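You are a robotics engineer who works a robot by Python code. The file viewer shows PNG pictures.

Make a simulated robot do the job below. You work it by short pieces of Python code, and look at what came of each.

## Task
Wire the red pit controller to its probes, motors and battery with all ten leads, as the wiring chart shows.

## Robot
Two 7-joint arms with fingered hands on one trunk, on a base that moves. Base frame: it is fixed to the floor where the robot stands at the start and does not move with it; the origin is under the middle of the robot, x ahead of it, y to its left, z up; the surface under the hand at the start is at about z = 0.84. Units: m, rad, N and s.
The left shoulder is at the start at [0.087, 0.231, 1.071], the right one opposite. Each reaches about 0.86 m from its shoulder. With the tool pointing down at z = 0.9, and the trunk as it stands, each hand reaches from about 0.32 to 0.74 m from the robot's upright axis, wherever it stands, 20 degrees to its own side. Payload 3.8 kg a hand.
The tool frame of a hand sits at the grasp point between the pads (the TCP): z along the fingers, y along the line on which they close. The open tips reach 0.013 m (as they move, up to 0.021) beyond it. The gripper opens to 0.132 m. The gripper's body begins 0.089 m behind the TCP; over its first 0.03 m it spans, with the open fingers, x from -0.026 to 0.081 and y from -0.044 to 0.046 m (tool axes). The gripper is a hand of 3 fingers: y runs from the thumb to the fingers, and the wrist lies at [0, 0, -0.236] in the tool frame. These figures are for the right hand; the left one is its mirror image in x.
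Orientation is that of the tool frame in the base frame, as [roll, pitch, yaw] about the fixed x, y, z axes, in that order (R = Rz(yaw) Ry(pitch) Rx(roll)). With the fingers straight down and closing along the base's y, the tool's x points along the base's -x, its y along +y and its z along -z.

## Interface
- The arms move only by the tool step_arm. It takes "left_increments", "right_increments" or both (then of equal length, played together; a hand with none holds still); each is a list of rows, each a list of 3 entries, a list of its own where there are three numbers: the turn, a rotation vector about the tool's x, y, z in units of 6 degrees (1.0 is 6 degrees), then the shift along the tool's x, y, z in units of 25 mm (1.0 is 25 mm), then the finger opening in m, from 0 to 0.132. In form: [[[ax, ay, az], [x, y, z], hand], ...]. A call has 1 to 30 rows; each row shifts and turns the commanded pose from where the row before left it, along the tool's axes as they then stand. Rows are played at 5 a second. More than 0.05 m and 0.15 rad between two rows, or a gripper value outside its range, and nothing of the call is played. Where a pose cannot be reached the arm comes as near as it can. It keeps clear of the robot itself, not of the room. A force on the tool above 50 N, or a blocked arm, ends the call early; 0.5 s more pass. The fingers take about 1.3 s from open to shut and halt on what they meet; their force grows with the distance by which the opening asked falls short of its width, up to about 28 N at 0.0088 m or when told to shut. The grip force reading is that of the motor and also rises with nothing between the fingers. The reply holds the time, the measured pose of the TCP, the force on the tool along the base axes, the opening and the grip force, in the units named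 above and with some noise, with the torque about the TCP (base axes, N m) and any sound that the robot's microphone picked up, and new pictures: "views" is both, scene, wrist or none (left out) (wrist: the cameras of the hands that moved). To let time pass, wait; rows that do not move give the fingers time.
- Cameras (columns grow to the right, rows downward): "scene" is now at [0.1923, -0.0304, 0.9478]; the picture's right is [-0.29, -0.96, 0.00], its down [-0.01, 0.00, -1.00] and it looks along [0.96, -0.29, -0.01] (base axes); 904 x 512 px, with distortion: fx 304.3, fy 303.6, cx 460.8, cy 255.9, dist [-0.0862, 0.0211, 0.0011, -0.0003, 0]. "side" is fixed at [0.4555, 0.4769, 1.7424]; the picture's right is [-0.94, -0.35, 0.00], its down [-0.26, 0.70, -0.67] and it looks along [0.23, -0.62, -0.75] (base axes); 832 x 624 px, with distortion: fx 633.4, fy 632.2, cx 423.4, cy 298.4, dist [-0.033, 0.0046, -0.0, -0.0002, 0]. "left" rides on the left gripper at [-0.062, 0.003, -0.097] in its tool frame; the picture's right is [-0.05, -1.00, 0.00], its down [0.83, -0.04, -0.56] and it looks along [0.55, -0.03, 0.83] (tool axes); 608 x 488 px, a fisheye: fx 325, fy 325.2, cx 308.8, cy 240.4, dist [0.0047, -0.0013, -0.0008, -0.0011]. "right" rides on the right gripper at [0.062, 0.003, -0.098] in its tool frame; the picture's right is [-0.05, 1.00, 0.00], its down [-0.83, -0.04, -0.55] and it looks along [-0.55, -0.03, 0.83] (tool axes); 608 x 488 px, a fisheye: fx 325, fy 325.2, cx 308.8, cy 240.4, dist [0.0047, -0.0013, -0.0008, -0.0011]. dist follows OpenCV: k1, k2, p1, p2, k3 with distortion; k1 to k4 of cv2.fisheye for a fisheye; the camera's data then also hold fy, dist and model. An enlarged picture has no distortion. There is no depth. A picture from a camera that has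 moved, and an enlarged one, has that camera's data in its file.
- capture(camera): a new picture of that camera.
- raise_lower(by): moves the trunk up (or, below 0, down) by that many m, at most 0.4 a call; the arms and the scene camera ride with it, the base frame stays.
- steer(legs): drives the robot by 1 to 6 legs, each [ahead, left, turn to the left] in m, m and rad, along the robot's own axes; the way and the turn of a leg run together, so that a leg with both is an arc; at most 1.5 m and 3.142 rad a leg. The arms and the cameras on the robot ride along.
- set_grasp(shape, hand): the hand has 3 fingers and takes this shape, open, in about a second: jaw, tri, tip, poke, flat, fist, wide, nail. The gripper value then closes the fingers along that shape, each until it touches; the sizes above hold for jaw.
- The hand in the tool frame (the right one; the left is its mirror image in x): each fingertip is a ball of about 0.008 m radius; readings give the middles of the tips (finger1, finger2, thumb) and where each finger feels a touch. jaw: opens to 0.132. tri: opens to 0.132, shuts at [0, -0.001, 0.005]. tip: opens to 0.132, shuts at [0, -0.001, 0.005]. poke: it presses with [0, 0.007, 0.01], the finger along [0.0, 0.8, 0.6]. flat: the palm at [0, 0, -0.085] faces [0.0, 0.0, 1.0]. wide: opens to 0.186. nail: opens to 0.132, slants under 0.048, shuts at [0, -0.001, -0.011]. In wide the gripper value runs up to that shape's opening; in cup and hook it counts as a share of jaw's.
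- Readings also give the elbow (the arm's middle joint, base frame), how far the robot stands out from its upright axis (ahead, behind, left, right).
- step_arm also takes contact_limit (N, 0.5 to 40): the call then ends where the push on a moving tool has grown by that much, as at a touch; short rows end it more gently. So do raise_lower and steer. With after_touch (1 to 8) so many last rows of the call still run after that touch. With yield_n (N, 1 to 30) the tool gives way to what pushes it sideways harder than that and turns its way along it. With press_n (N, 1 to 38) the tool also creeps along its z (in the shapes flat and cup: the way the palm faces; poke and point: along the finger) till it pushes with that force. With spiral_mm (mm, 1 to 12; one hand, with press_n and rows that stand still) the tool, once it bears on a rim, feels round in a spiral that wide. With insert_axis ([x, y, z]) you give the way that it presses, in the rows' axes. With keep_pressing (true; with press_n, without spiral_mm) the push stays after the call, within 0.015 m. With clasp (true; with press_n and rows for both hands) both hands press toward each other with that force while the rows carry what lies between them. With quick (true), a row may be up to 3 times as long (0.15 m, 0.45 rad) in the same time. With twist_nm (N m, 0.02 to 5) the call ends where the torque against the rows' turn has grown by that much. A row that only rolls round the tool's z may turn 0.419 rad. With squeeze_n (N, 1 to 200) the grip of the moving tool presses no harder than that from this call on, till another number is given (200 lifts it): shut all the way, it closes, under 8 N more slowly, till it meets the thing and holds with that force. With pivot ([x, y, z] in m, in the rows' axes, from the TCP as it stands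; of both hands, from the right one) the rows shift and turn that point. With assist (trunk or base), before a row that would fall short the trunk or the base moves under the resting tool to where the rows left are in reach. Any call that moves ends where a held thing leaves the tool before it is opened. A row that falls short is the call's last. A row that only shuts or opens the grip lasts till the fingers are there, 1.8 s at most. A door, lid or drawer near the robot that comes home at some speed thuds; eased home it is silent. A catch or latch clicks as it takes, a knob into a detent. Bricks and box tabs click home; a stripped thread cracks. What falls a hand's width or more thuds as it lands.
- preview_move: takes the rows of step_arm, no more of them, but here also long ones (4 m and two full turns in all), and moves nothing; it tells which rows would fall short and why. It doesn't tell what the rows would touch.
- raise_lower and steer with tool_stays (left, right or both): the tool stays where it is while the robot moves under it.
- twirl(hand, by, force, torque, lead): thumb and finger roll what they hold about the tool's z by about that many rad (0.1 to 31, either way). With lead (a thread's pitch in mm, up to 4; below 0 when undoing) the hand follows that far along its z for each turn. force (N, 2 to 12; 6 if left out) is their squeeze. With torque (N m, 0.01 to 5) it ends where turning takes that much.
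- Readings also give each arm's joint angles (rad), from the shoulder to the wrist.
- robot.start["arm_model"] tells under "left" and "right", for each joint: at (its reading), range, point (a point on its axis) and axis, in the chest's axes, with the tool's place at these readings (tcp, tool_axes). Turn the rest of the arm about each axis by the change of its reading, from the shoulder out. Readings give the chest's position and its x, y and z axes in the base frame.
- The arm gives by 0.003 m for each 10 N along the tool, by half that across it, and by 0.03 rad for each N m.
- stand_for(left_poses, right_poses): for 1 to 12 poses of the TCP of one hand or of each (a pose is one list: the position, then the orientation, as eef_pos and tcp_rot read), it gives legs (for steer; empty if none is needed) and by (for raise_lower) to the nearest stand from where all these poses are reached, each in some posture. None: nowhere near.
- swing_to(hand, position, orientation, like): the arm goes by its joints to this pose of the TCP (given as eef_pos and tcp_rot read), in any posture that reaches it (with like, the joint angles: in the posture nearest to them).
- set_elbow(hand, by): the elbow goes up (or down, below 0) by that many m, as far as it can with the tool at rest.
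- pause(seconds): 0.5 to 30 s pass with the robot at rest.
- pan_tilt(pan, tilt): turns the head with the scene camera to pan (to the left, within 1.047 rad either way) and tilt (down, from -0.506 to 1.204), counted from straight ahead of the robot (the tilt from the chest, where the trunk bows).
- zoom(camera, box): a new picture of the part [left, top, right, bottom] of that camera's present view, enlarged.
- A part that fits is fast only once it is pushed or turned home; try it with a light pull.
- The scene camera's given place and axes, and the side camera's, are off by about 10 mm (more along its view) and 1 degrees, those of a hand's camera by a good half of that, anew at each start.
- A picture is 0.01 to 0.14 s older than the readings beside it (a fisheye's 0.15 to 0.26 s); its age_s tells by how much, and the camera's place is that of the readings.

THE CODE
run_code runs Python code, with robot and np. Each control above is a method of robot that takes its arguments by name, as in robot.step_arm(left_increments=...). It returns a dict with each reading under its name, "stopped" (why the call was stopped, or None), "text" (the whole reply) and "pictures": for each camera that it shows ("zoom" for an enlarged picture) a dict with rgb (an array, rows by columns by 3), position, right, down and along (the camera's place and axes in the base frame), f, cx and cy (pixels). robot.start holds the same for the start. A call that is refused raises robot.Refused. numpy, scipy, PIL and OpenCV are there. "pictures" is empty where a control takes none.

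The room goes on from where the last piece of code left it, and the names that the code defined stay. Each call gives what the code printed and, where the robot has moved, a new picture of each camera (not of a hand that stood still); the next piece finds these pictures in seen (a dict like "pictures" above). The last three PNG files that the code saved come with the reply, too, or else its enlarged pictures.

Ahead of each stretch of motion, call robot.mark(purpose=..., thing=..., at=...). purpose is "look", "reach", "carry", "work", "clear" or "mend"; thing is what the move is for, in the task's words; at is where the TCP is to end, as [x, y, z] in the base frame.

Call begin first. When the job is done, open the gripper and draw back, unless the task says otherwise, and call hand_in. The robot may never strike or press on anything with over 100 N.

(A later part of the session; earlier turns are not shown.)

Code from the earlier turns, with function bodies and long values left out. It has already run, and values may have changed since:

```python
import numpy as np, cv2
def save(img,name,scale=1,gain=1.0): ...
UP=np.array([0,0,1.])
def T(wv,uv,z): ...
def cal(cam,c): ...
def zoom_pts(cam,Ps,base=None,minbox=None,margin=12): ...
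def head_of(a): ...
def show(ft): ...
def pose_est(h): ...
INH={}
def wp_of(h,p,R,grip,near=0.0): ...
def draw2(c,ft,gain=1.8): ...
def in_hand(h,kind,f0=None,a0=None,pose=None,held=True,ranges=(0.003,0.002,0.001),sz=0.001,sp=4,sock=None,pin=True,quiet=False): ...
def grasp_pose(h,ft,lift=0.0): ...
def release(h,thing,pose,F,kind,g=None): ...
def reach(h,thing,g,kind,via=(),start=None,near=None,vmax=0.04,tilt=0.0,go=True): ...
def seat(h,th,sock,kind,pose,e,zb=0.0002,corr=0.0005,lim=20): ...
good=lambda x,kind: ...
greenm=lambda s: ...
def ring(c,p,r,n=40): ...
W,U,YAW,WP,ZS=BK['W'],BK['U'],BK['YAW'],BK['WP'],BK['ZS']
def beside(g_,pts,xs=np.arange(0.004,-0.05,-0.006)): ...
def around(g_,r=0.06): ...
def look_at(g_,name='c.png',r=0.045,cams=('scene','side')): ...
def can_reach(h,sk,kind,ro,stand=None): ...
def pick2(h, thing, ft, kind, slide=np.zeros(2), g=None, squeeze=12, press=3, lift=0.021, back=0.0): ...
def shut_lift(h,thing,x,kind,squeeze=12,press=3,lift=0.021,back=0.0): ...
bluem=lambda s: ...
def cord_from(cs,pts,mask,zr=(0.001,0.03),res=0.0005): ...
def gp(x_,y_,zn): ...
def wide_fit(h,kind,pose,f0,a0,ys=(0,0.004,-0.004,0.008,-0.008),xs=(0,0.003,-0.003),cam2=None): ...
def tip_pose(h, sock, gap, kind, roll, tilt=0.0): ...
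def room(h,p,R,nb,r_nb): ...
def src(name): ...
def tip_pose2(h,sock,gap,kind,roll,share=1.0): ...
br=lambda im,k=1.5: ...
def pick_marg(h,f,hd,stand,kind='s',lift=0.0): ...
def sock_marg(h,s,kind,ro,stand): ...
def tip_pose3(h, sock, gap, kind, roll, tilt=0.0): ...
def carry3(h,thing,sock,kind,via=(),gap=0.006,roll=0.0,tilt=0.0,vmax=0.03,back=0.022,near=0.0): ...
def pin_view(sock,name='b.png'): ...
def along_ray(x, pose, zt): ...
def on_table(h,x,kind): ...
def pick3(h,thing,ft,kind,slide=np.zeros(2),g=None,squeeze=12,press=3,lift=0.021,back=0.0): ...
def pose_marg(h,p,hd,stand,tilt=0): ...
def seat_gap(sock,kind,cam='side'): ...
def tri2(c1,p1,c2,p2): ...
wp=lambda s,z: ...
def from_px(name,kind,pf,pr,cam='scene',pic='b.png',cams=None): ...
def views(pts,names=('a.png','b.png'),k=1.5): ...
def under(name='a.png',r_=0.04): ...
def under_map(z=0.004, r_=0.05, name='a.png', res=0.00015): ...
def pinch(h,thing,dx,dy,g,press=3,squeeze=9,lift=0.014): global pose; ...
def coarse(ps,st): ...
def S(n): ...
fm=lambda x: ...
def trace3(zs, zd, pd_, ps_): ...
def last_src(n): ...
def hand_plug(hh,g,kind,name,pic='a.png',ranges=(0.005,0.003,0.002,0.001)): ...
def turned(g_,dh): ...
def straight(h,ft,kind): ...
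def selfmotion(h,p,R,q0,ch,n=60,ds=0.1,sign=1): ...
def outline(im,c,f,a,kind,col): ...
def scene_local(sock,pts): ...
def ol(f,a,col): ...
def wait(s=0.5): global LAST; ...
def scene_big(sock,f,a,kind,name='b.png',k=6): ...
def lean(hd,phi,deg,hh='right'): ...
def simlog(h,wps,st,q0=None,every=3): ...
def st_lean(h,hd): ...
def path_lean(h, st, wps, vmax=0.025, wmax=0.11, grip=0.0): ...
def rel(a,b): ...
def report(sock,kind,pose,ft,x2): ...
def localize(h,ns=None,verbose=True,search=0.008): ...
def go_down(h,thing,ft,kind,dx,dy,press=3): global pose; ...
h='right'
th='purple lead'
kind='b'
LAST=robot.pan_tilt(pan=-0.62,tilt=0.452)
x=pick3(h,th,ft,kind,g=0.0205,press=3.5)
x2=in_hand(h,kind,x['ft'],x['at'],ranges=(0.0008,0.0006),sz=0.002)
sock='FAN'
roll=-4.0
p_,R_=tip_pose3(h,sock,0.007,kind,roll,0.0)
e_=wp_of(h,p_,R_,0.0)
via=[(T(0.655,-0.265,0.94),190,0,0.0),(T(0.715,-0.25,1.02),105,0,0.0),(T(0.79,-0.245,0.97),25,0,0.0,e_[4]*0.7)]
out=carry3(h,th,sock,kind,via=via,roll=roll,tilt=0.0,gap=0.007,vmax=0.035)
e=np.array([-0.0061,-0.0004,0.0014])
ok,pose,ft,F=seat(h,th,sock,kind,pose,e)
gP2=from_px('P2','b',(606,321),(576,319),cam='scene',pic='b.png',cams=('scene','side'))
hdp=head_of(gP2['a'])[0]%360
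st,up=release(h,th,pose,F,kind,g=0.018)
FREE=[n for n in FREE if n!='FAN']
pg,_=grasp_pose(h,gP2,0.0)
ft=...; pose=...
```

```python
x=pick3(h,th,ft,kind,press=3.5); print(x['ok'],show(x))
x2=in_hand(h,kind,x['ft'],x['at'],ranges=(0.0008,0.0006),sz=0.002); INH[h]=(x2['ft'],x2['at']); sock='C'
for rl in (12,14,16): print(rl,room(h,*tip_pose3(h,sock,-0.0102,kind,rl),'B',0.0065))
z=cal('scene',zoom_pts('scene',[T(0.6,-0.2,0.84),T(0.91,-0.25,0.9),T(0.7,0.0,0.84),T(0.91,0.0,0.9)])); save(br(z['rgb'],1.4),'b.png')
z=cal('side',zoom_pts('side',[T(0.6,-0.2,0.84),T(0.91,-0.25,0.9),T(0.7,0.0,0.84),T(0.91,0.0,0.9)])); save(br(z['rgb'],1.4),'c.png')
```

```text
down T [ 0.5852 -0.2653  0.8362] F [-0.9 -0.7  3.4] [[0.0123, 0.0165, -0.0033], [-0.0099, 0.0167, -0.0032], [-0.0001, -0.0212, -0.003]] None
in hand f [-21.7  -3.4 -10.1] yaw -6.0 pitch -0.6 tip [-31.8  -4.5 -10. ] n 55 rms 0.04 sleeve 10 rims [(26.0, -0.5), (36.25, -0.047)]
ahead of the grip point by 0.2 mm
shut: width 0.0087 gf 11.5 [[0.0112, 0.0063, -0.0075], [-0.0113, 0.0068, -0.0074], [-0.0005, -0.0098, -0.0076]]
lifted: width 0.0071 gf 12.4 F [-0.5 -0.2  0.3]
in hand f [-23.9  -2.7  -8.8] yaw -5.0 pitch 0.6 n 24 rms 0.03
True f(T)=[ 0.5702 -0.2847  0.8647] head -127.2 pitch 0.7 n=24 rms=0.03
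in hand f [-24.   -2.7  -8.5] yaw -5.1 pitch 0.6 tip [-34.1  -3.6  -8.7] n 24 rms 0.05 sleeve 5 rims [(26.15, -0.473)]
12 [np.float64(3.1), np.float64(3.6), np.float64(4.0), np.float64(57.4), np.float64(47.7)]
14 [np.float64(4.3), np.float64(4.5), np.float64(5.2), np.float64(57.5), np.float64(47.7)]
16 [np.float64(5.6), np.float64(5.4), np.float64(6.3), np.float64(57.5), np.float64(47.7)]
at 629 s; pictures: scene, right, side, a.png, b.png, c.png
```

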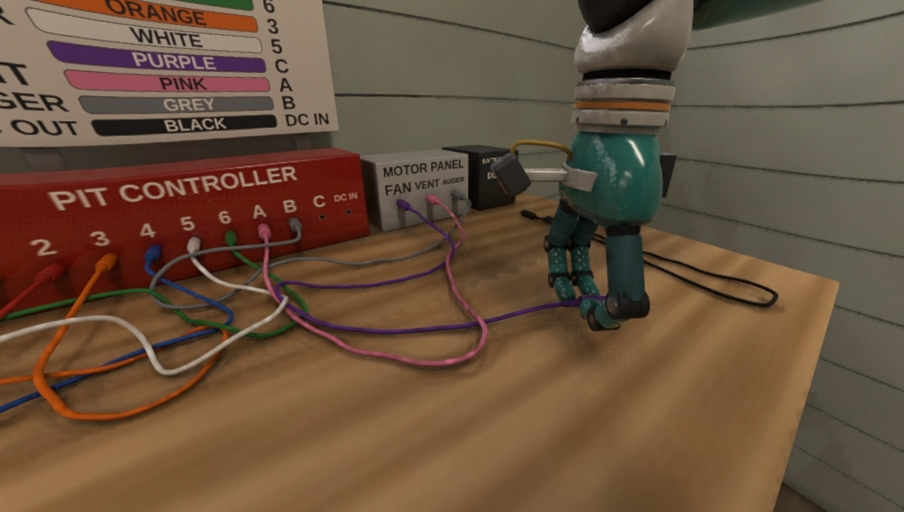

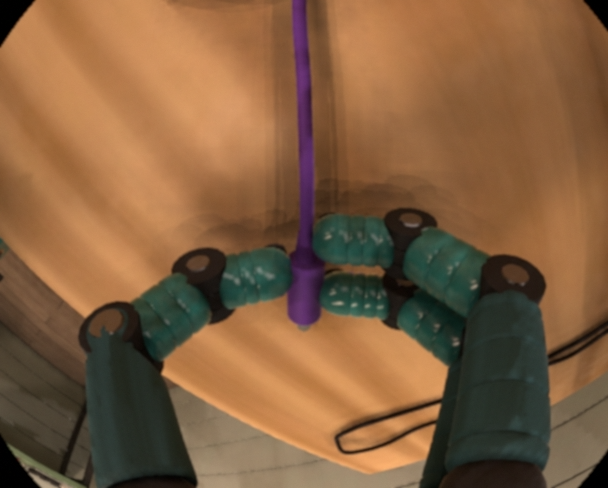

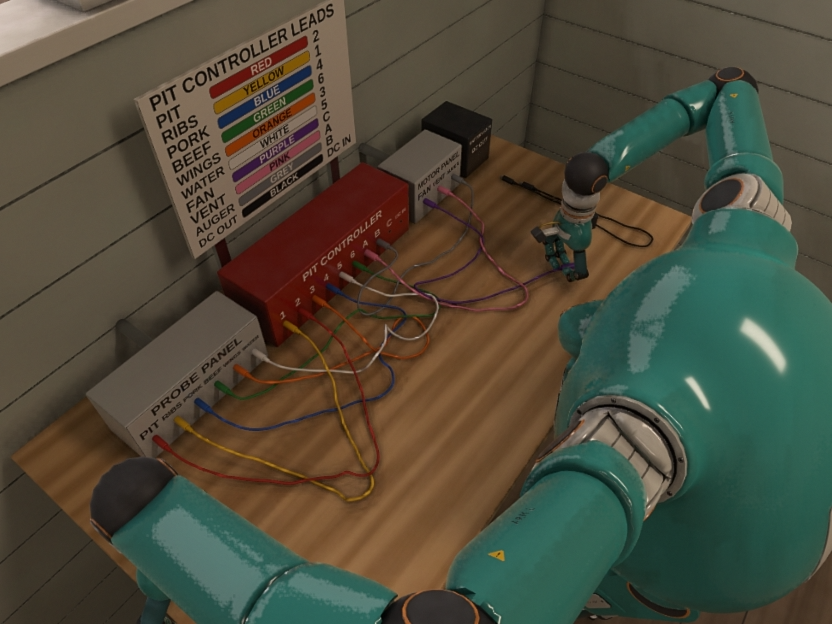

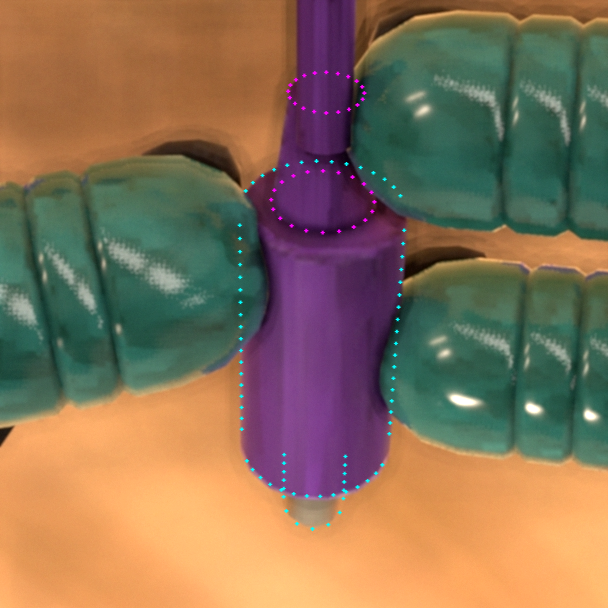

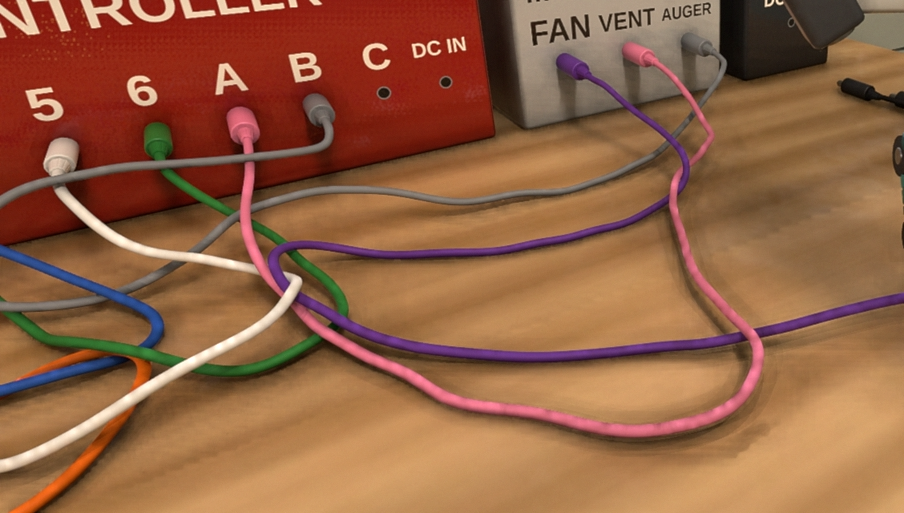

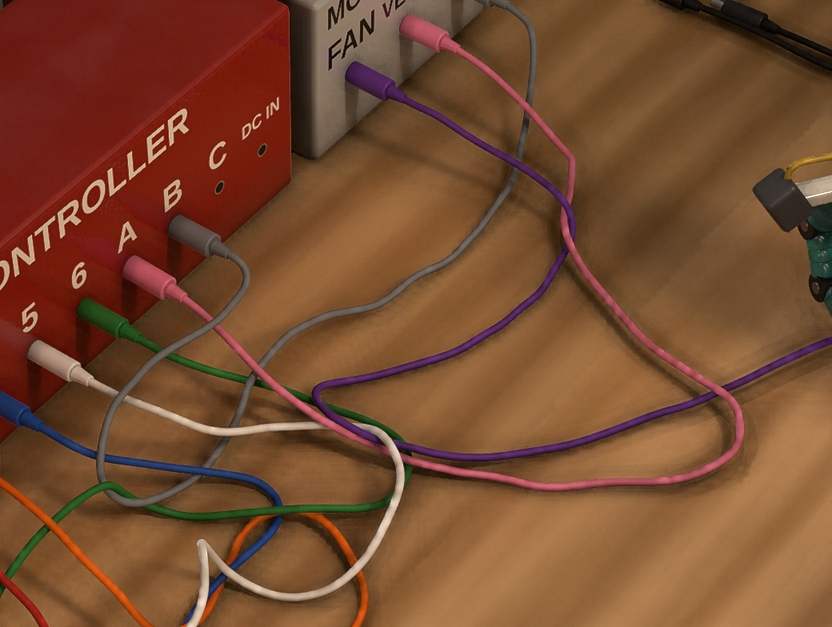

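```python
roll=14.0
p_,R_=tip_pose3(h,sock,0.007,kind,roll,0.0); e_=wp_of(h,p_,R_,0.0); print(e_[1:])
via=[(T(0.615,-0.25,0.935),218,0,0.0),(T(0.69,-0.19,1.02),120,0,0.0,e_[4]*0.2),(T(0.785,-0.135,0.97),28,0,0.0,e_[4]*0.8)]
out=carry3(h,th,sock,kind,via=via,roll=roll,tilt=0.0,gap=0.007,vmax=0.035)
if out:
    pose,ft,e=out; report(sock,kind,pose,ft,x2)
```

```text
(np.float64(5.461285700561754), np.float64(1.35933543240651), 0.0, array([-0.2432,  0.0007,  0.0057]))
33 every row is in reach | sim (np.float64(0.0), np.float64(0.05))
t=635.6 right T=[ 0.8102 -0.1302  0.9279] head 14.3 tilt 0.6 roll [-13.1   0.    0.1] F(w,u,z)=[ 0.7 -0.3 -0.1] width 0.0066 gf 11.8 q=[ 1.56  1.   -1.15  1.56 -1.42  1.44  2.21] stop=None
   > right_touch: [[0.011, 0.0035, -0.0094], [-0.0105, 0.0057, -0.011], [-0.0006, -0.0069, -0.0108]]
   > right joints allow a turn about the tool's z of: [0.698, -5.061]
   > stops so far: 1
t=636.9 right T=[ 0.8686 -0.1267  0.8752] head 5.4 tilt 1.2 roll [-14.1   0.    0.3] F(w,u,z)=[-0.2  0.5 -0.5] width 0.0066 gf 12.0 q=[ 1.53  0.86 -1.18  1.28 -1.48  1.35  2.18] stop=None
   > left_mean force: [0.02, 0.11, 0.51]
   > right_mean force: [0.07, -0.03, -0.16]
   > right_touch: [[0.0117, 0.0025, -0.0109], [-0.0115, 0.0044, -0.0109], [-0.0002, -0.0077, -0.0101]]
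   > right joints allow a turn about the tool's z of: [0.873, -5.061]
   > stops so far: 1
localize ['C', 'DCIN'] shift [ 2.   0.3 -0.1] res 0.0
in hand f [-23.3  -2.6  -9.3] yaw -5.0 pitch 0.7 tip [-33.4  -3.5  -9.4] n 23 rms 0.04 sleeve 5 rims [(26.2, -0.515), (36.1, -0.024)]
tip - socket (w,u,z) mm [-5.9  1.7 -0.6] face gap 16.1 head 0.2 pitch 0.7
with the table fit [-5.1  1.8 -1.4]
scene off [-2.8 -0.7] px per mm (w,u,z) [[-6.4, -6.6], [-26.9, 4.8], [-5.0, -24.4]]
at 637 s; pictures: scene, right, side, a.png, b.png
```

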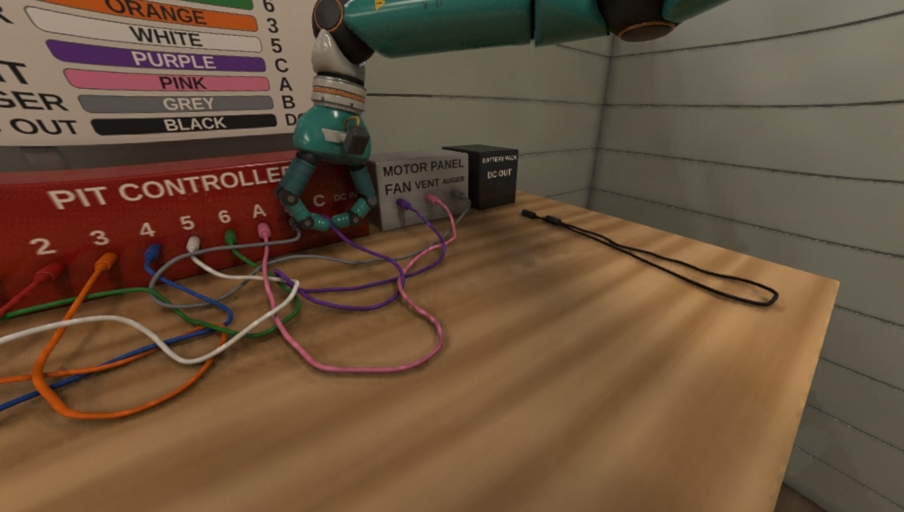

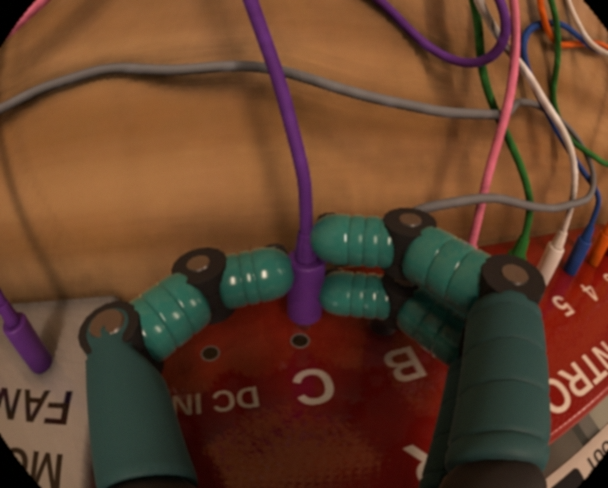

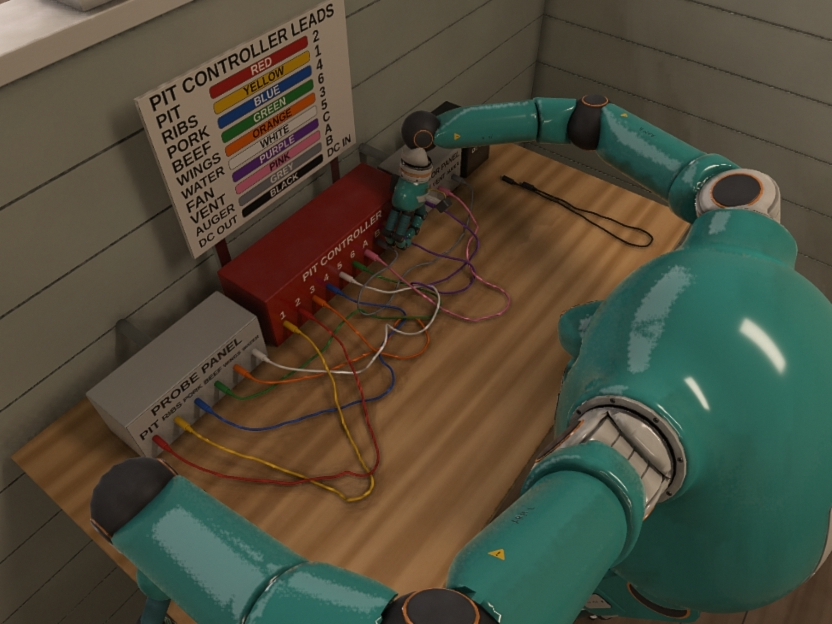

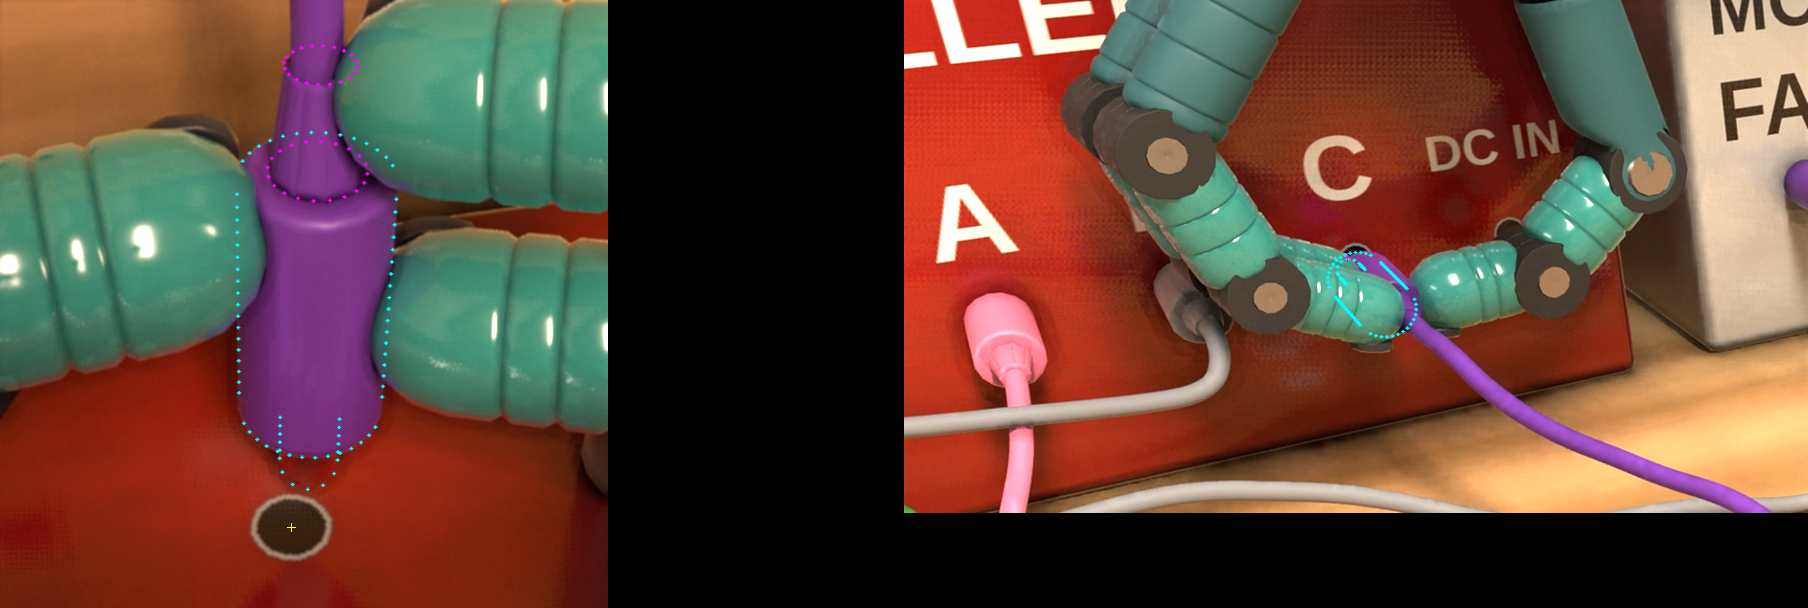

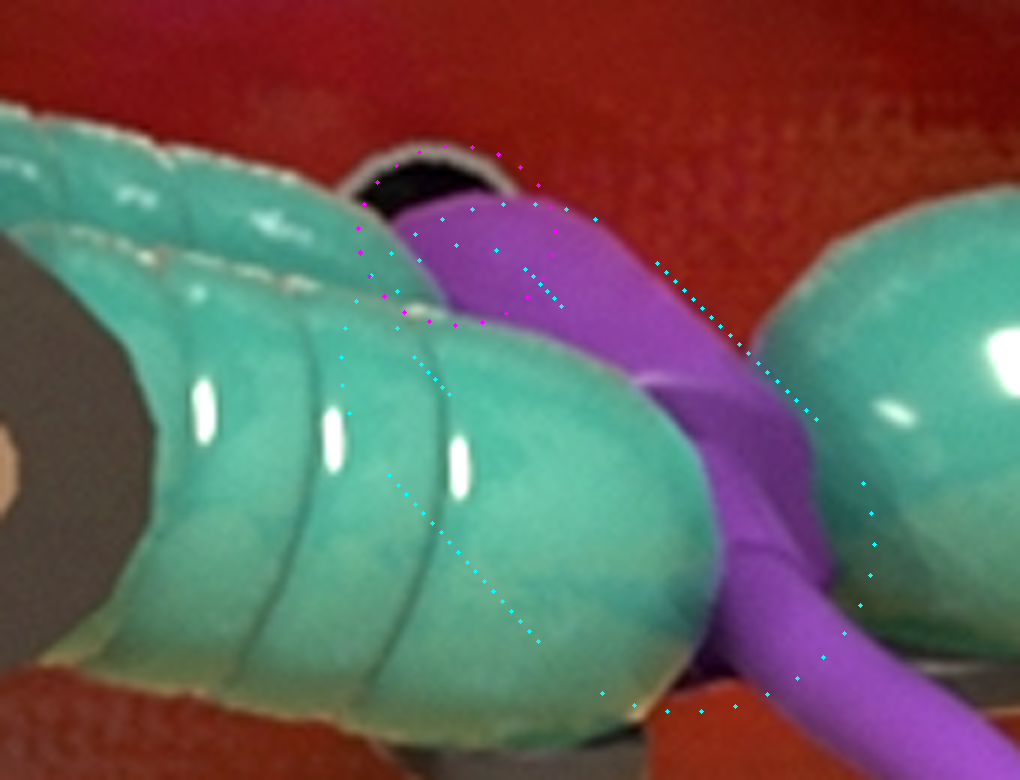

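```python
exec(last_src('enter')[1].replace('first=max(-e[0]-0.0015,0.0)','first=max(-e[0]-0.003,0.0)'))
e=np.array([-0.006,0.0017,-0.0005])
ok,pose,ft,F=seat(h,th,sock,kind,pose,e)
```

```text
entered: F [-4.5 -0.5  0.8] tq [ 0.01 -0.07  0.  ] gf 22.0 [] 
localize [] shift [0. 0. 0.] res 0.0
(last shift kept)
in hand f [-22.4  -1.9  -8.9] yaw -4.1 pitch 0.1 tip [-32.6  -2.6  -8.9] n 16 rms 0.03 sleeve 5 rims [(26.2, -0.504), (36.05, -0.012)]
tip - socket (w,u,z) mm [ 3.6 -0.1 -0.1] face gap 6.6 head 1.2 pitch 0.3
pushed: F [-8.4  0.   2. ] tq [ 0.01 -0.13 -0.08] gf 21.7 ['heard: snap'] stopped in row 9 (right hand): the force on the tool changed [[0.011, 0.0034, -0.0099], [-0.011, 0.0054, -0.0088], [-0.0009, -0.0058, -0.0096]]
localize [] shift [0. 0. 0.] res 0.0
(last shift kept)
in hand f [-22.   -1.8  -8.1] yaw -4.2 pitch 1.0 tip [-32.2  -2.6  -8.3] n 14 rms 0.04 sleeve 5 rims [(26.1, -0.498), (36.2, -0.022)]
tip - socket (w,u,z) mm [10.5 -0.   0.3] face gap -0.4 head 0.7 pitch 1.3
pull F [ 3.4  1.7 -0.7] gap -0.9 []
HOLDS
at 642 s; pictures: scene, right, side, a.png
```

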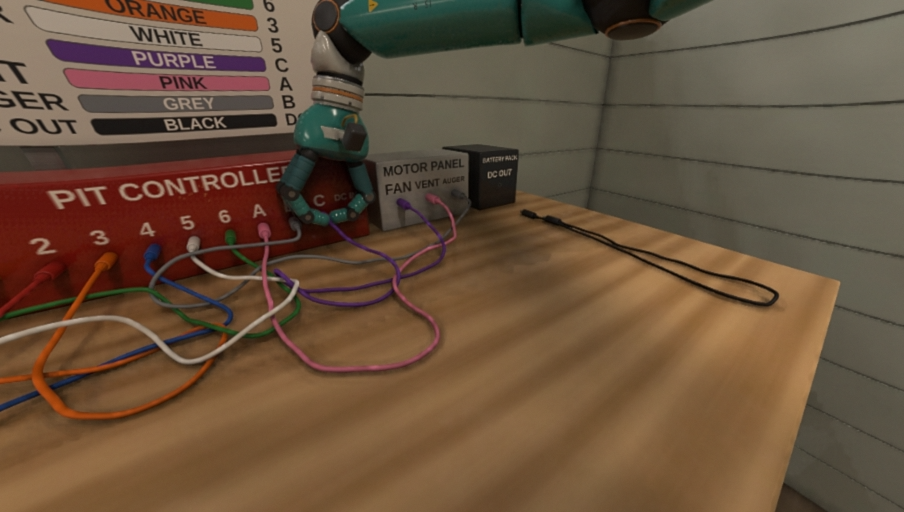

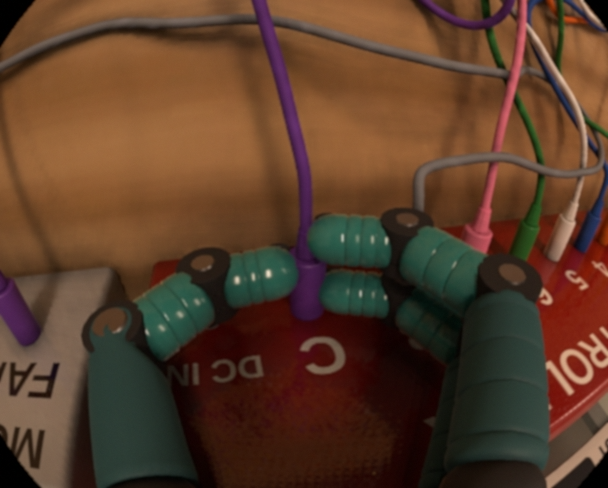

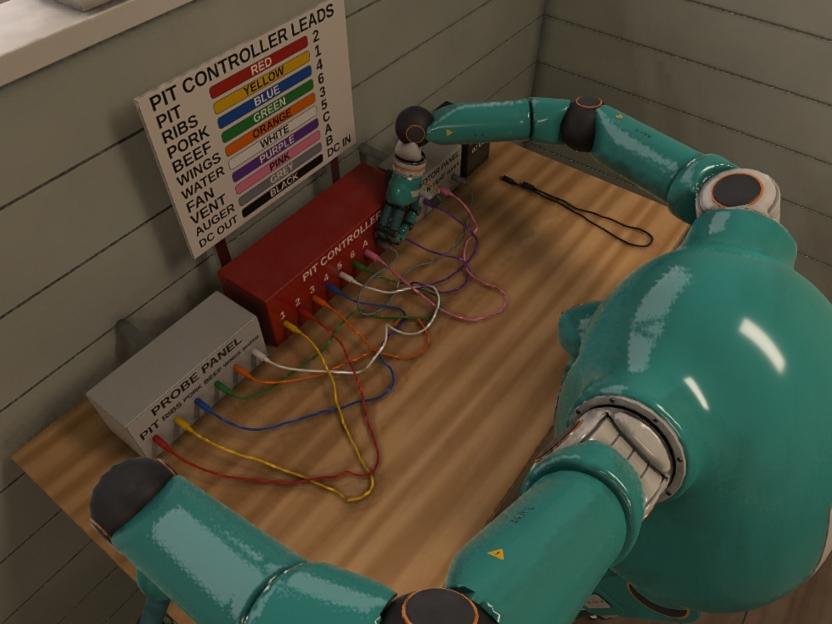

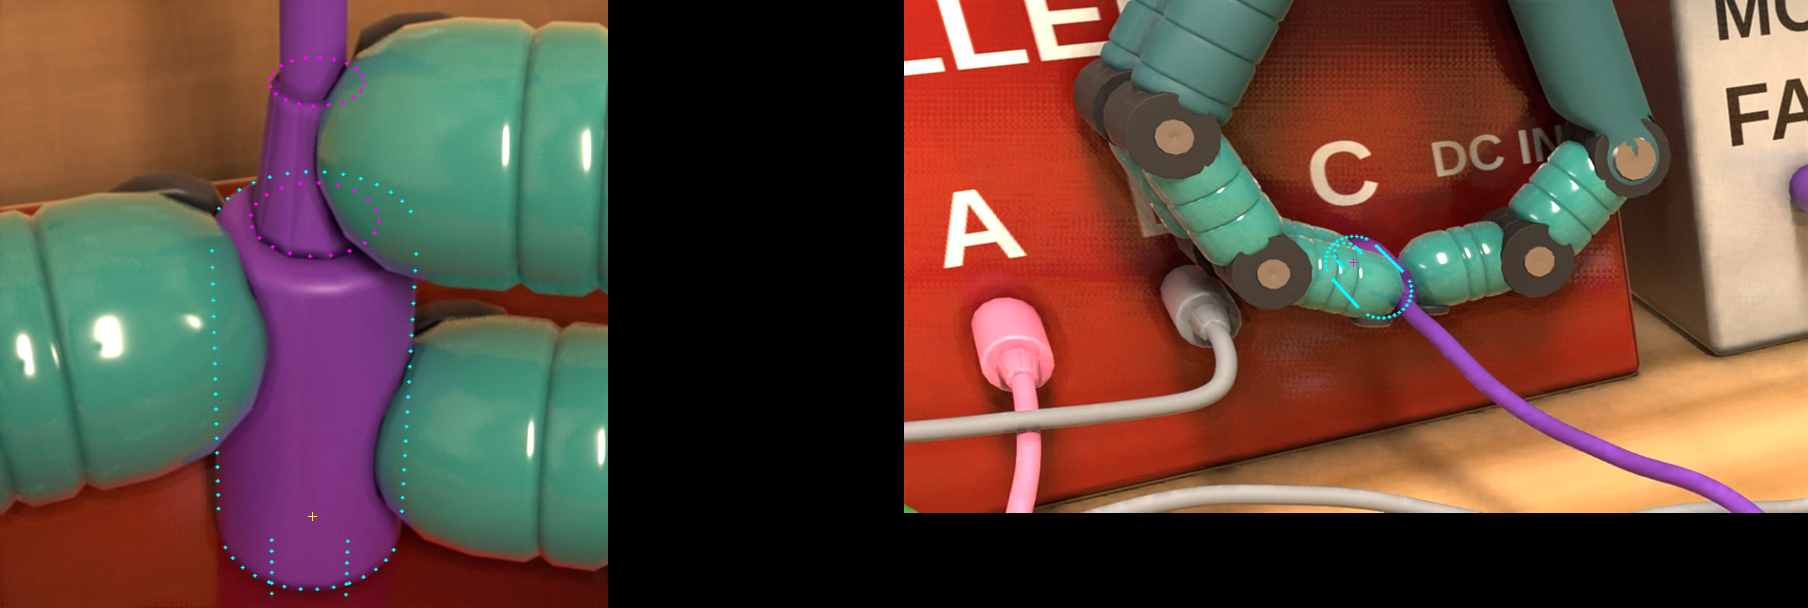

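```python
zk=cal('side',zoom_pts('side',[T(0.74,-0.43,0.84),T(0.86,-0.43,0.84),T(0.74,-0.50,0.84),T(0.86,-0.50,0.84)])); save(br(zk['rgb'],1.8),'a.png')
gK2=from_px('K2','b',(503,178),(513,182),cam='side',pic='b.png',cams=('side','scene'))
gK1=from_px('K1','b',(523,184),(533,188),cam='side',pic='c.png',cams=('side','scene'))
print('K1 from K2',rel(gK2,gK1))
```

```text
K2 f(T)=[ 0.8379 -0.4608  0.8465] head -2.9 pitch -0.2 n=119 rms=0.10
K1 f(T)=[ 0.7895 -0.4673  0.8467] head -0.5 pitch -0.3 n=104 rms=0.09
K1 from K2 [-48.1  -8.9]
at 642 s; pictures: a.png, b.png, c.png
```

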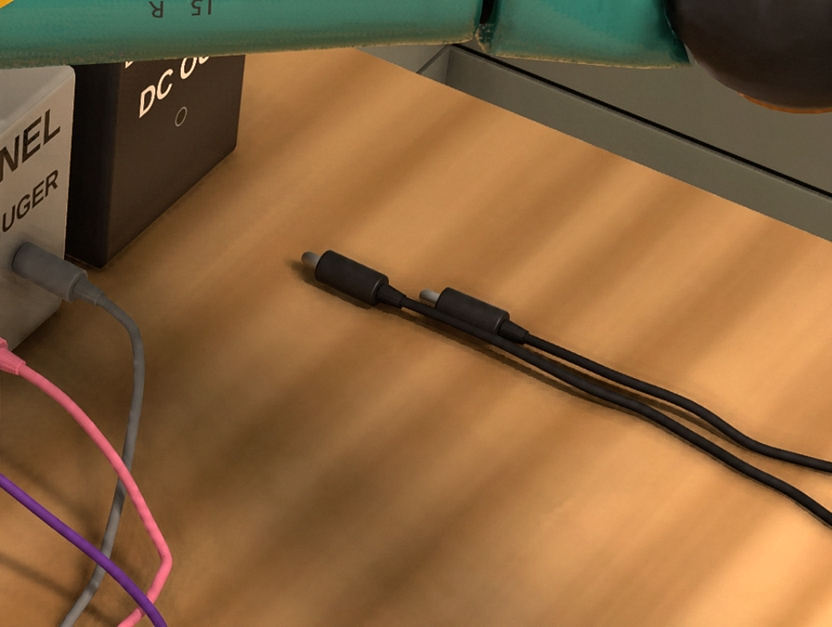

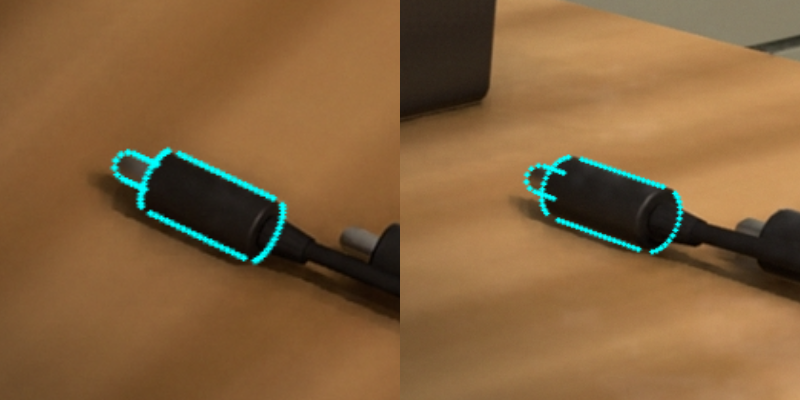

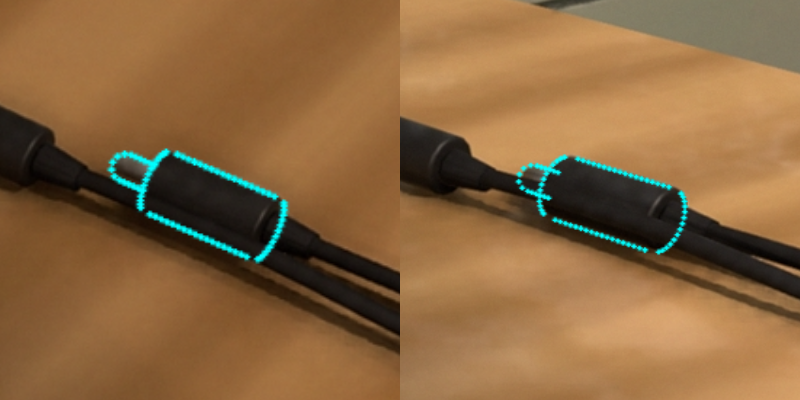

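```python
st,up=release(h,th,pose,F,kind,g=0.018); FREE=[n for n in FREE if n!='C']; th='black lead'
pg,_=grasp_pose(h,gK2,0.0)
ft=reach(h,th,gK2,kind,via=[up,(T(0.83,-0.17,0.95),4,0,0.024,st[4]*0.6),(T(0.81,-0.34,0.96),3,0,0.024),(pg+UP*0.06+U*0.015,2.6,0,0.024)],start=st,near=0)
if ft is not None:
    wait(); pose=pose_est(h); ft=in_hand(h,kind,ft['ft'],ft['at'],pose,held=False,ranges=(0.003,0.002,0.001)); ft=on_table(h,ft,kind); print(seat_gap('C','b')[:3],seat_gap('B','b')[:3]); under_map(z=0.006,name='b.png')
```

```text
released, width 0.0158 [] None
13 every row is in reach | sim (np.float64(0.0), np.float64(0.51))
t=645.8 right T=[ 0.8156 -0.4567  0.849 ] head 2.6 tilt -0.1 roll [-0.1 -0.  -0. ] F(w,u,z)=[1.6 0.5 0.4] width 0.0223 gf 0.0 q=[ 1.33  1.34 -1.23  1.25 -1.48  1.34  1.72] stop=None
   > right joints allow a turn about the tool's z of: [1.222, -4.712]
   > stops so far: 1
in hand f [-23.7  -3.9   9.6] yaw -4.2 pitch 0.5 tip [-33.9  -4.6   9.5] n 59 rms 0.08 sleeve 10 rims [(26.2, -0.815), (36.1, -0.06)]
f(T)=[ 0.84   -0.4595  0.8391] head -1.5 pitch 0.4 n=59 rms=0.08
in hand f [-24.5  -4.7   5.4] yaw -4.0 pitch 1.2 tip [-34.6  -5.4   5.1] n 57 rms 0.09 sleeve 10 rims [(26.1, -0.832), (36.15, -0.058)]
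on table: f [-22.1  -4.4   2.4]
(array([-2.5, -1.1,  0. ]), 0.04, 50) (array([-2.3, -1. , -0. ]), 0.04, 50)
at 646 s; pictures: scene, right, side, a.png, b.png
```

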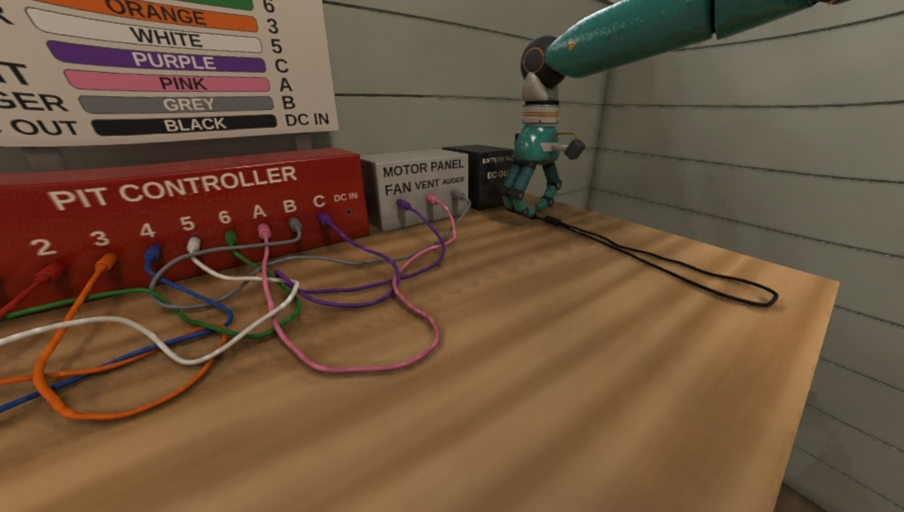

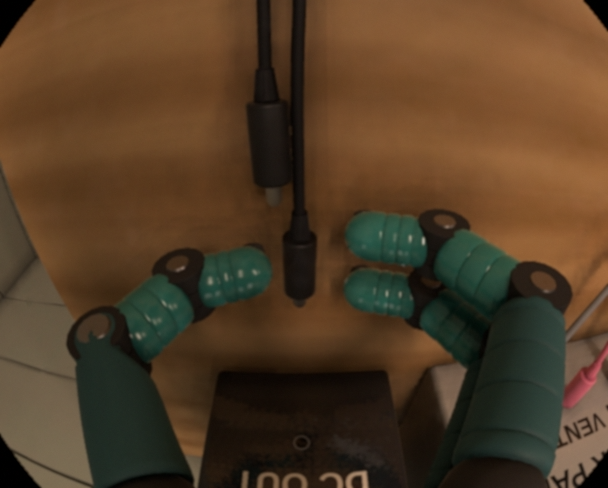

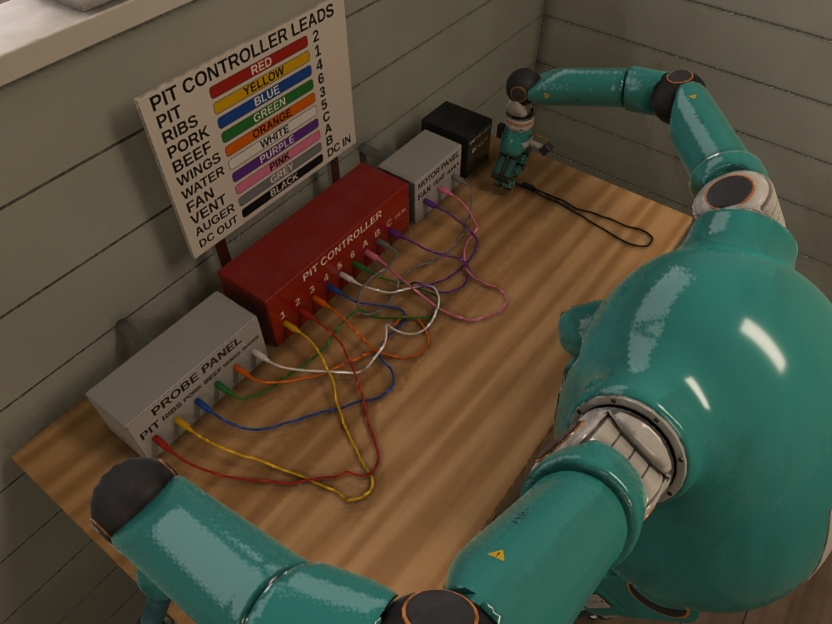

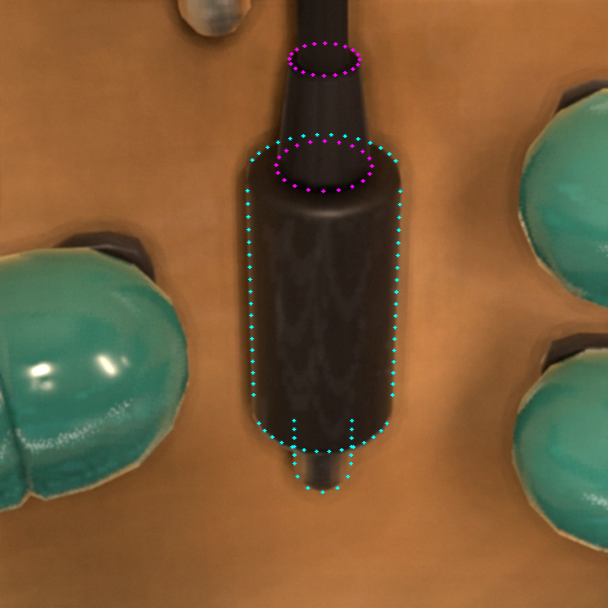

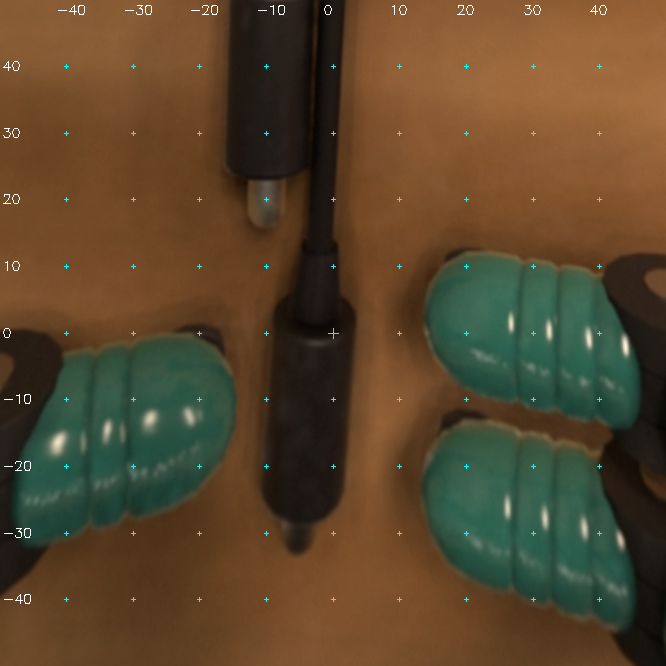

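```python
f2=dict(ft); f2['ft']=ft['ft']+np.array([-0.0008,0,0.0008])
x=pick3(h,th,f2,kind,press=3.5); print(x['ok'],show(x))
```

```text
down T [ 0.8169 -0.4582  0.8371] F [-1.8 -0.3  5.2] [[0.0112, 0.0171, -0.0029], [-0.0115, 0.0161, -0.0033], [0.0001, -0.0195, -0.0033]] None
in hand f [-24.1  -3.6  -7.3] yaw -5.4 pitch 1.4 tip [-34.2  -4.5  -7.5] n 57 rms 0.10 sleeve 10 rims [(26.05, -0.773), (36.15, -0.057)]
ahead of the grip point by -0.4 mm
CHECK before shutting
False f(T)=[ 0.8386 -0.46    0.8467] head -1.4 pitch 1.4 n=57 rms=0.10
at 648 s; pictures: scene, right, side, a.png
```

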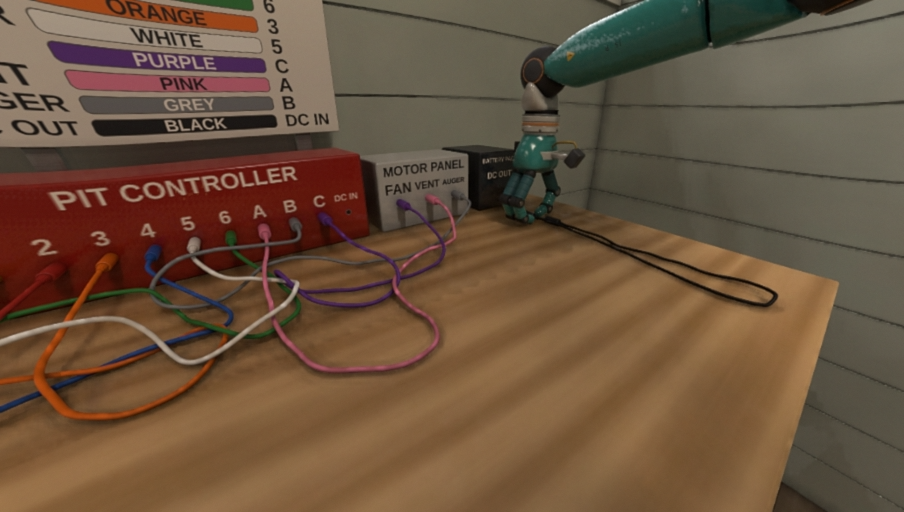

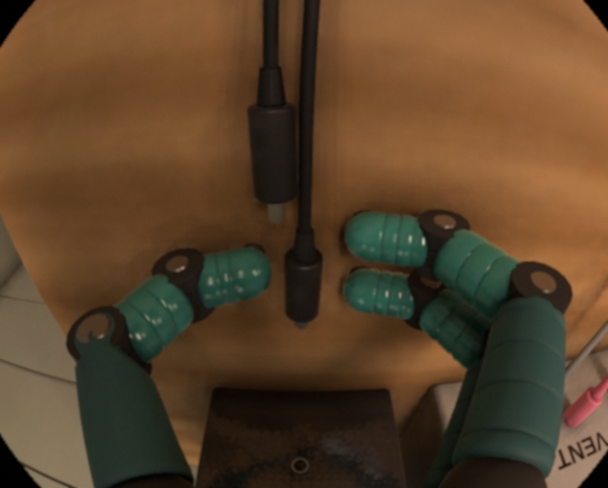

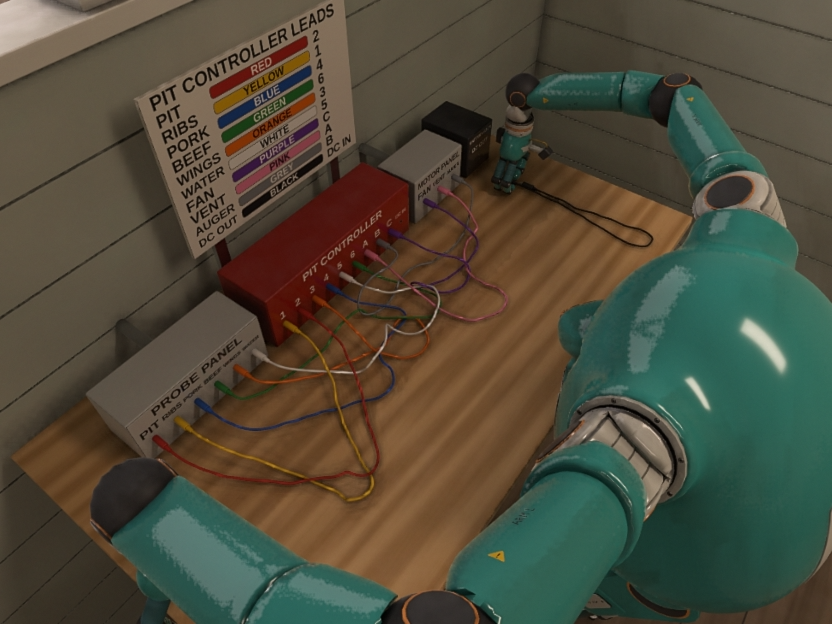

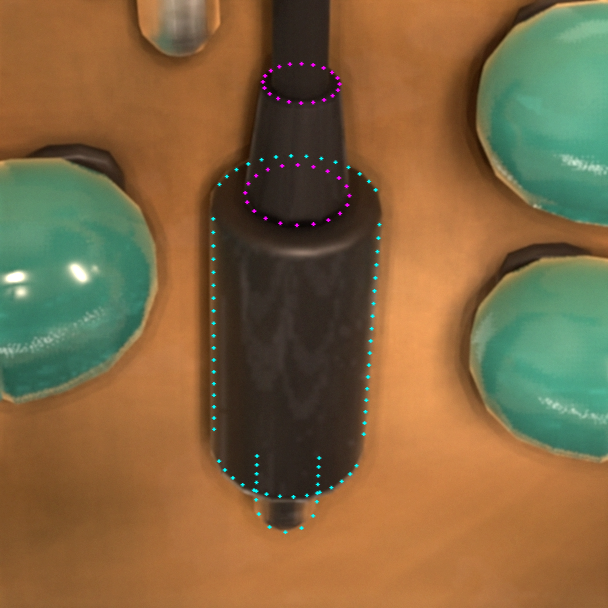

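```python
x=shut_lift(h,th,x,kind,12,3.5,0.021,0.0); print(x['ok'],show(x))
wait(); pose=pose_est(h); x1=in_hand(h,kind,x['ft'],x['at'],pose=pose,ranges=(0.0008,0.0006),sz=0.002); save(draw2(x1['cs'][0],x1),'a.png')
x2=along_ray(x1,pose,-0.0085); print(np.round(x2['ft']*1e3,1),LAST['right_touch'],LAST['right_width']); INH[h]=(x2['ft'],x2['at']); sock='DCIN'
for rl in (12,14): print(rl,room(h,*tip_pose3(h,sock,-0.0102,kind,rl),'C',0.0065))
```

```text
shut: width 0.0083 gf 11.9 [[0.0106, 0.0041, -0.0088], [-0.0112, 0.0054, -0.009], [-0.0017, -0.0073, -0.0113]]
lifted: width 0.0069 gf 12.1 F [-0.6  0.7 -0.5]
in hand f [-22.1  -2.2  -8.5] yaw -6.0 pitch -0.4 n 24 rms 0.06
True f(T)=[ 0.8376 -0.4585  0.8636] head -2.1 pitch -0.6 n=24 rms=0.06
in hand f [-23.   -2.2  -7.8] yaw -4.7 pitch 0.3 tip [-33.2  -3.1  -7.8] n 23 rms 0.06 sleeve 5 rims [(26.1, -0.745), (36.05, -0.032)]
[-22.3  -2.2  -8.6] [[0.0112, 0.004, -0.0106], [-0.0107, 0.0053, -0.0116], [-0.0009, -0.0071, -0.0113]] 0.0069
12 [np.float64(3.1), np.float64(3.8), np.float64(4.1), np.float64(57.6), np.float64(47.9)]
14 [np.float64(4.4), np.float64(4.7), np.float64(5.2), np.float64(57.6), np.float64(47.9)]
at 651 s; pictures: scene, right, side, a.png
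```

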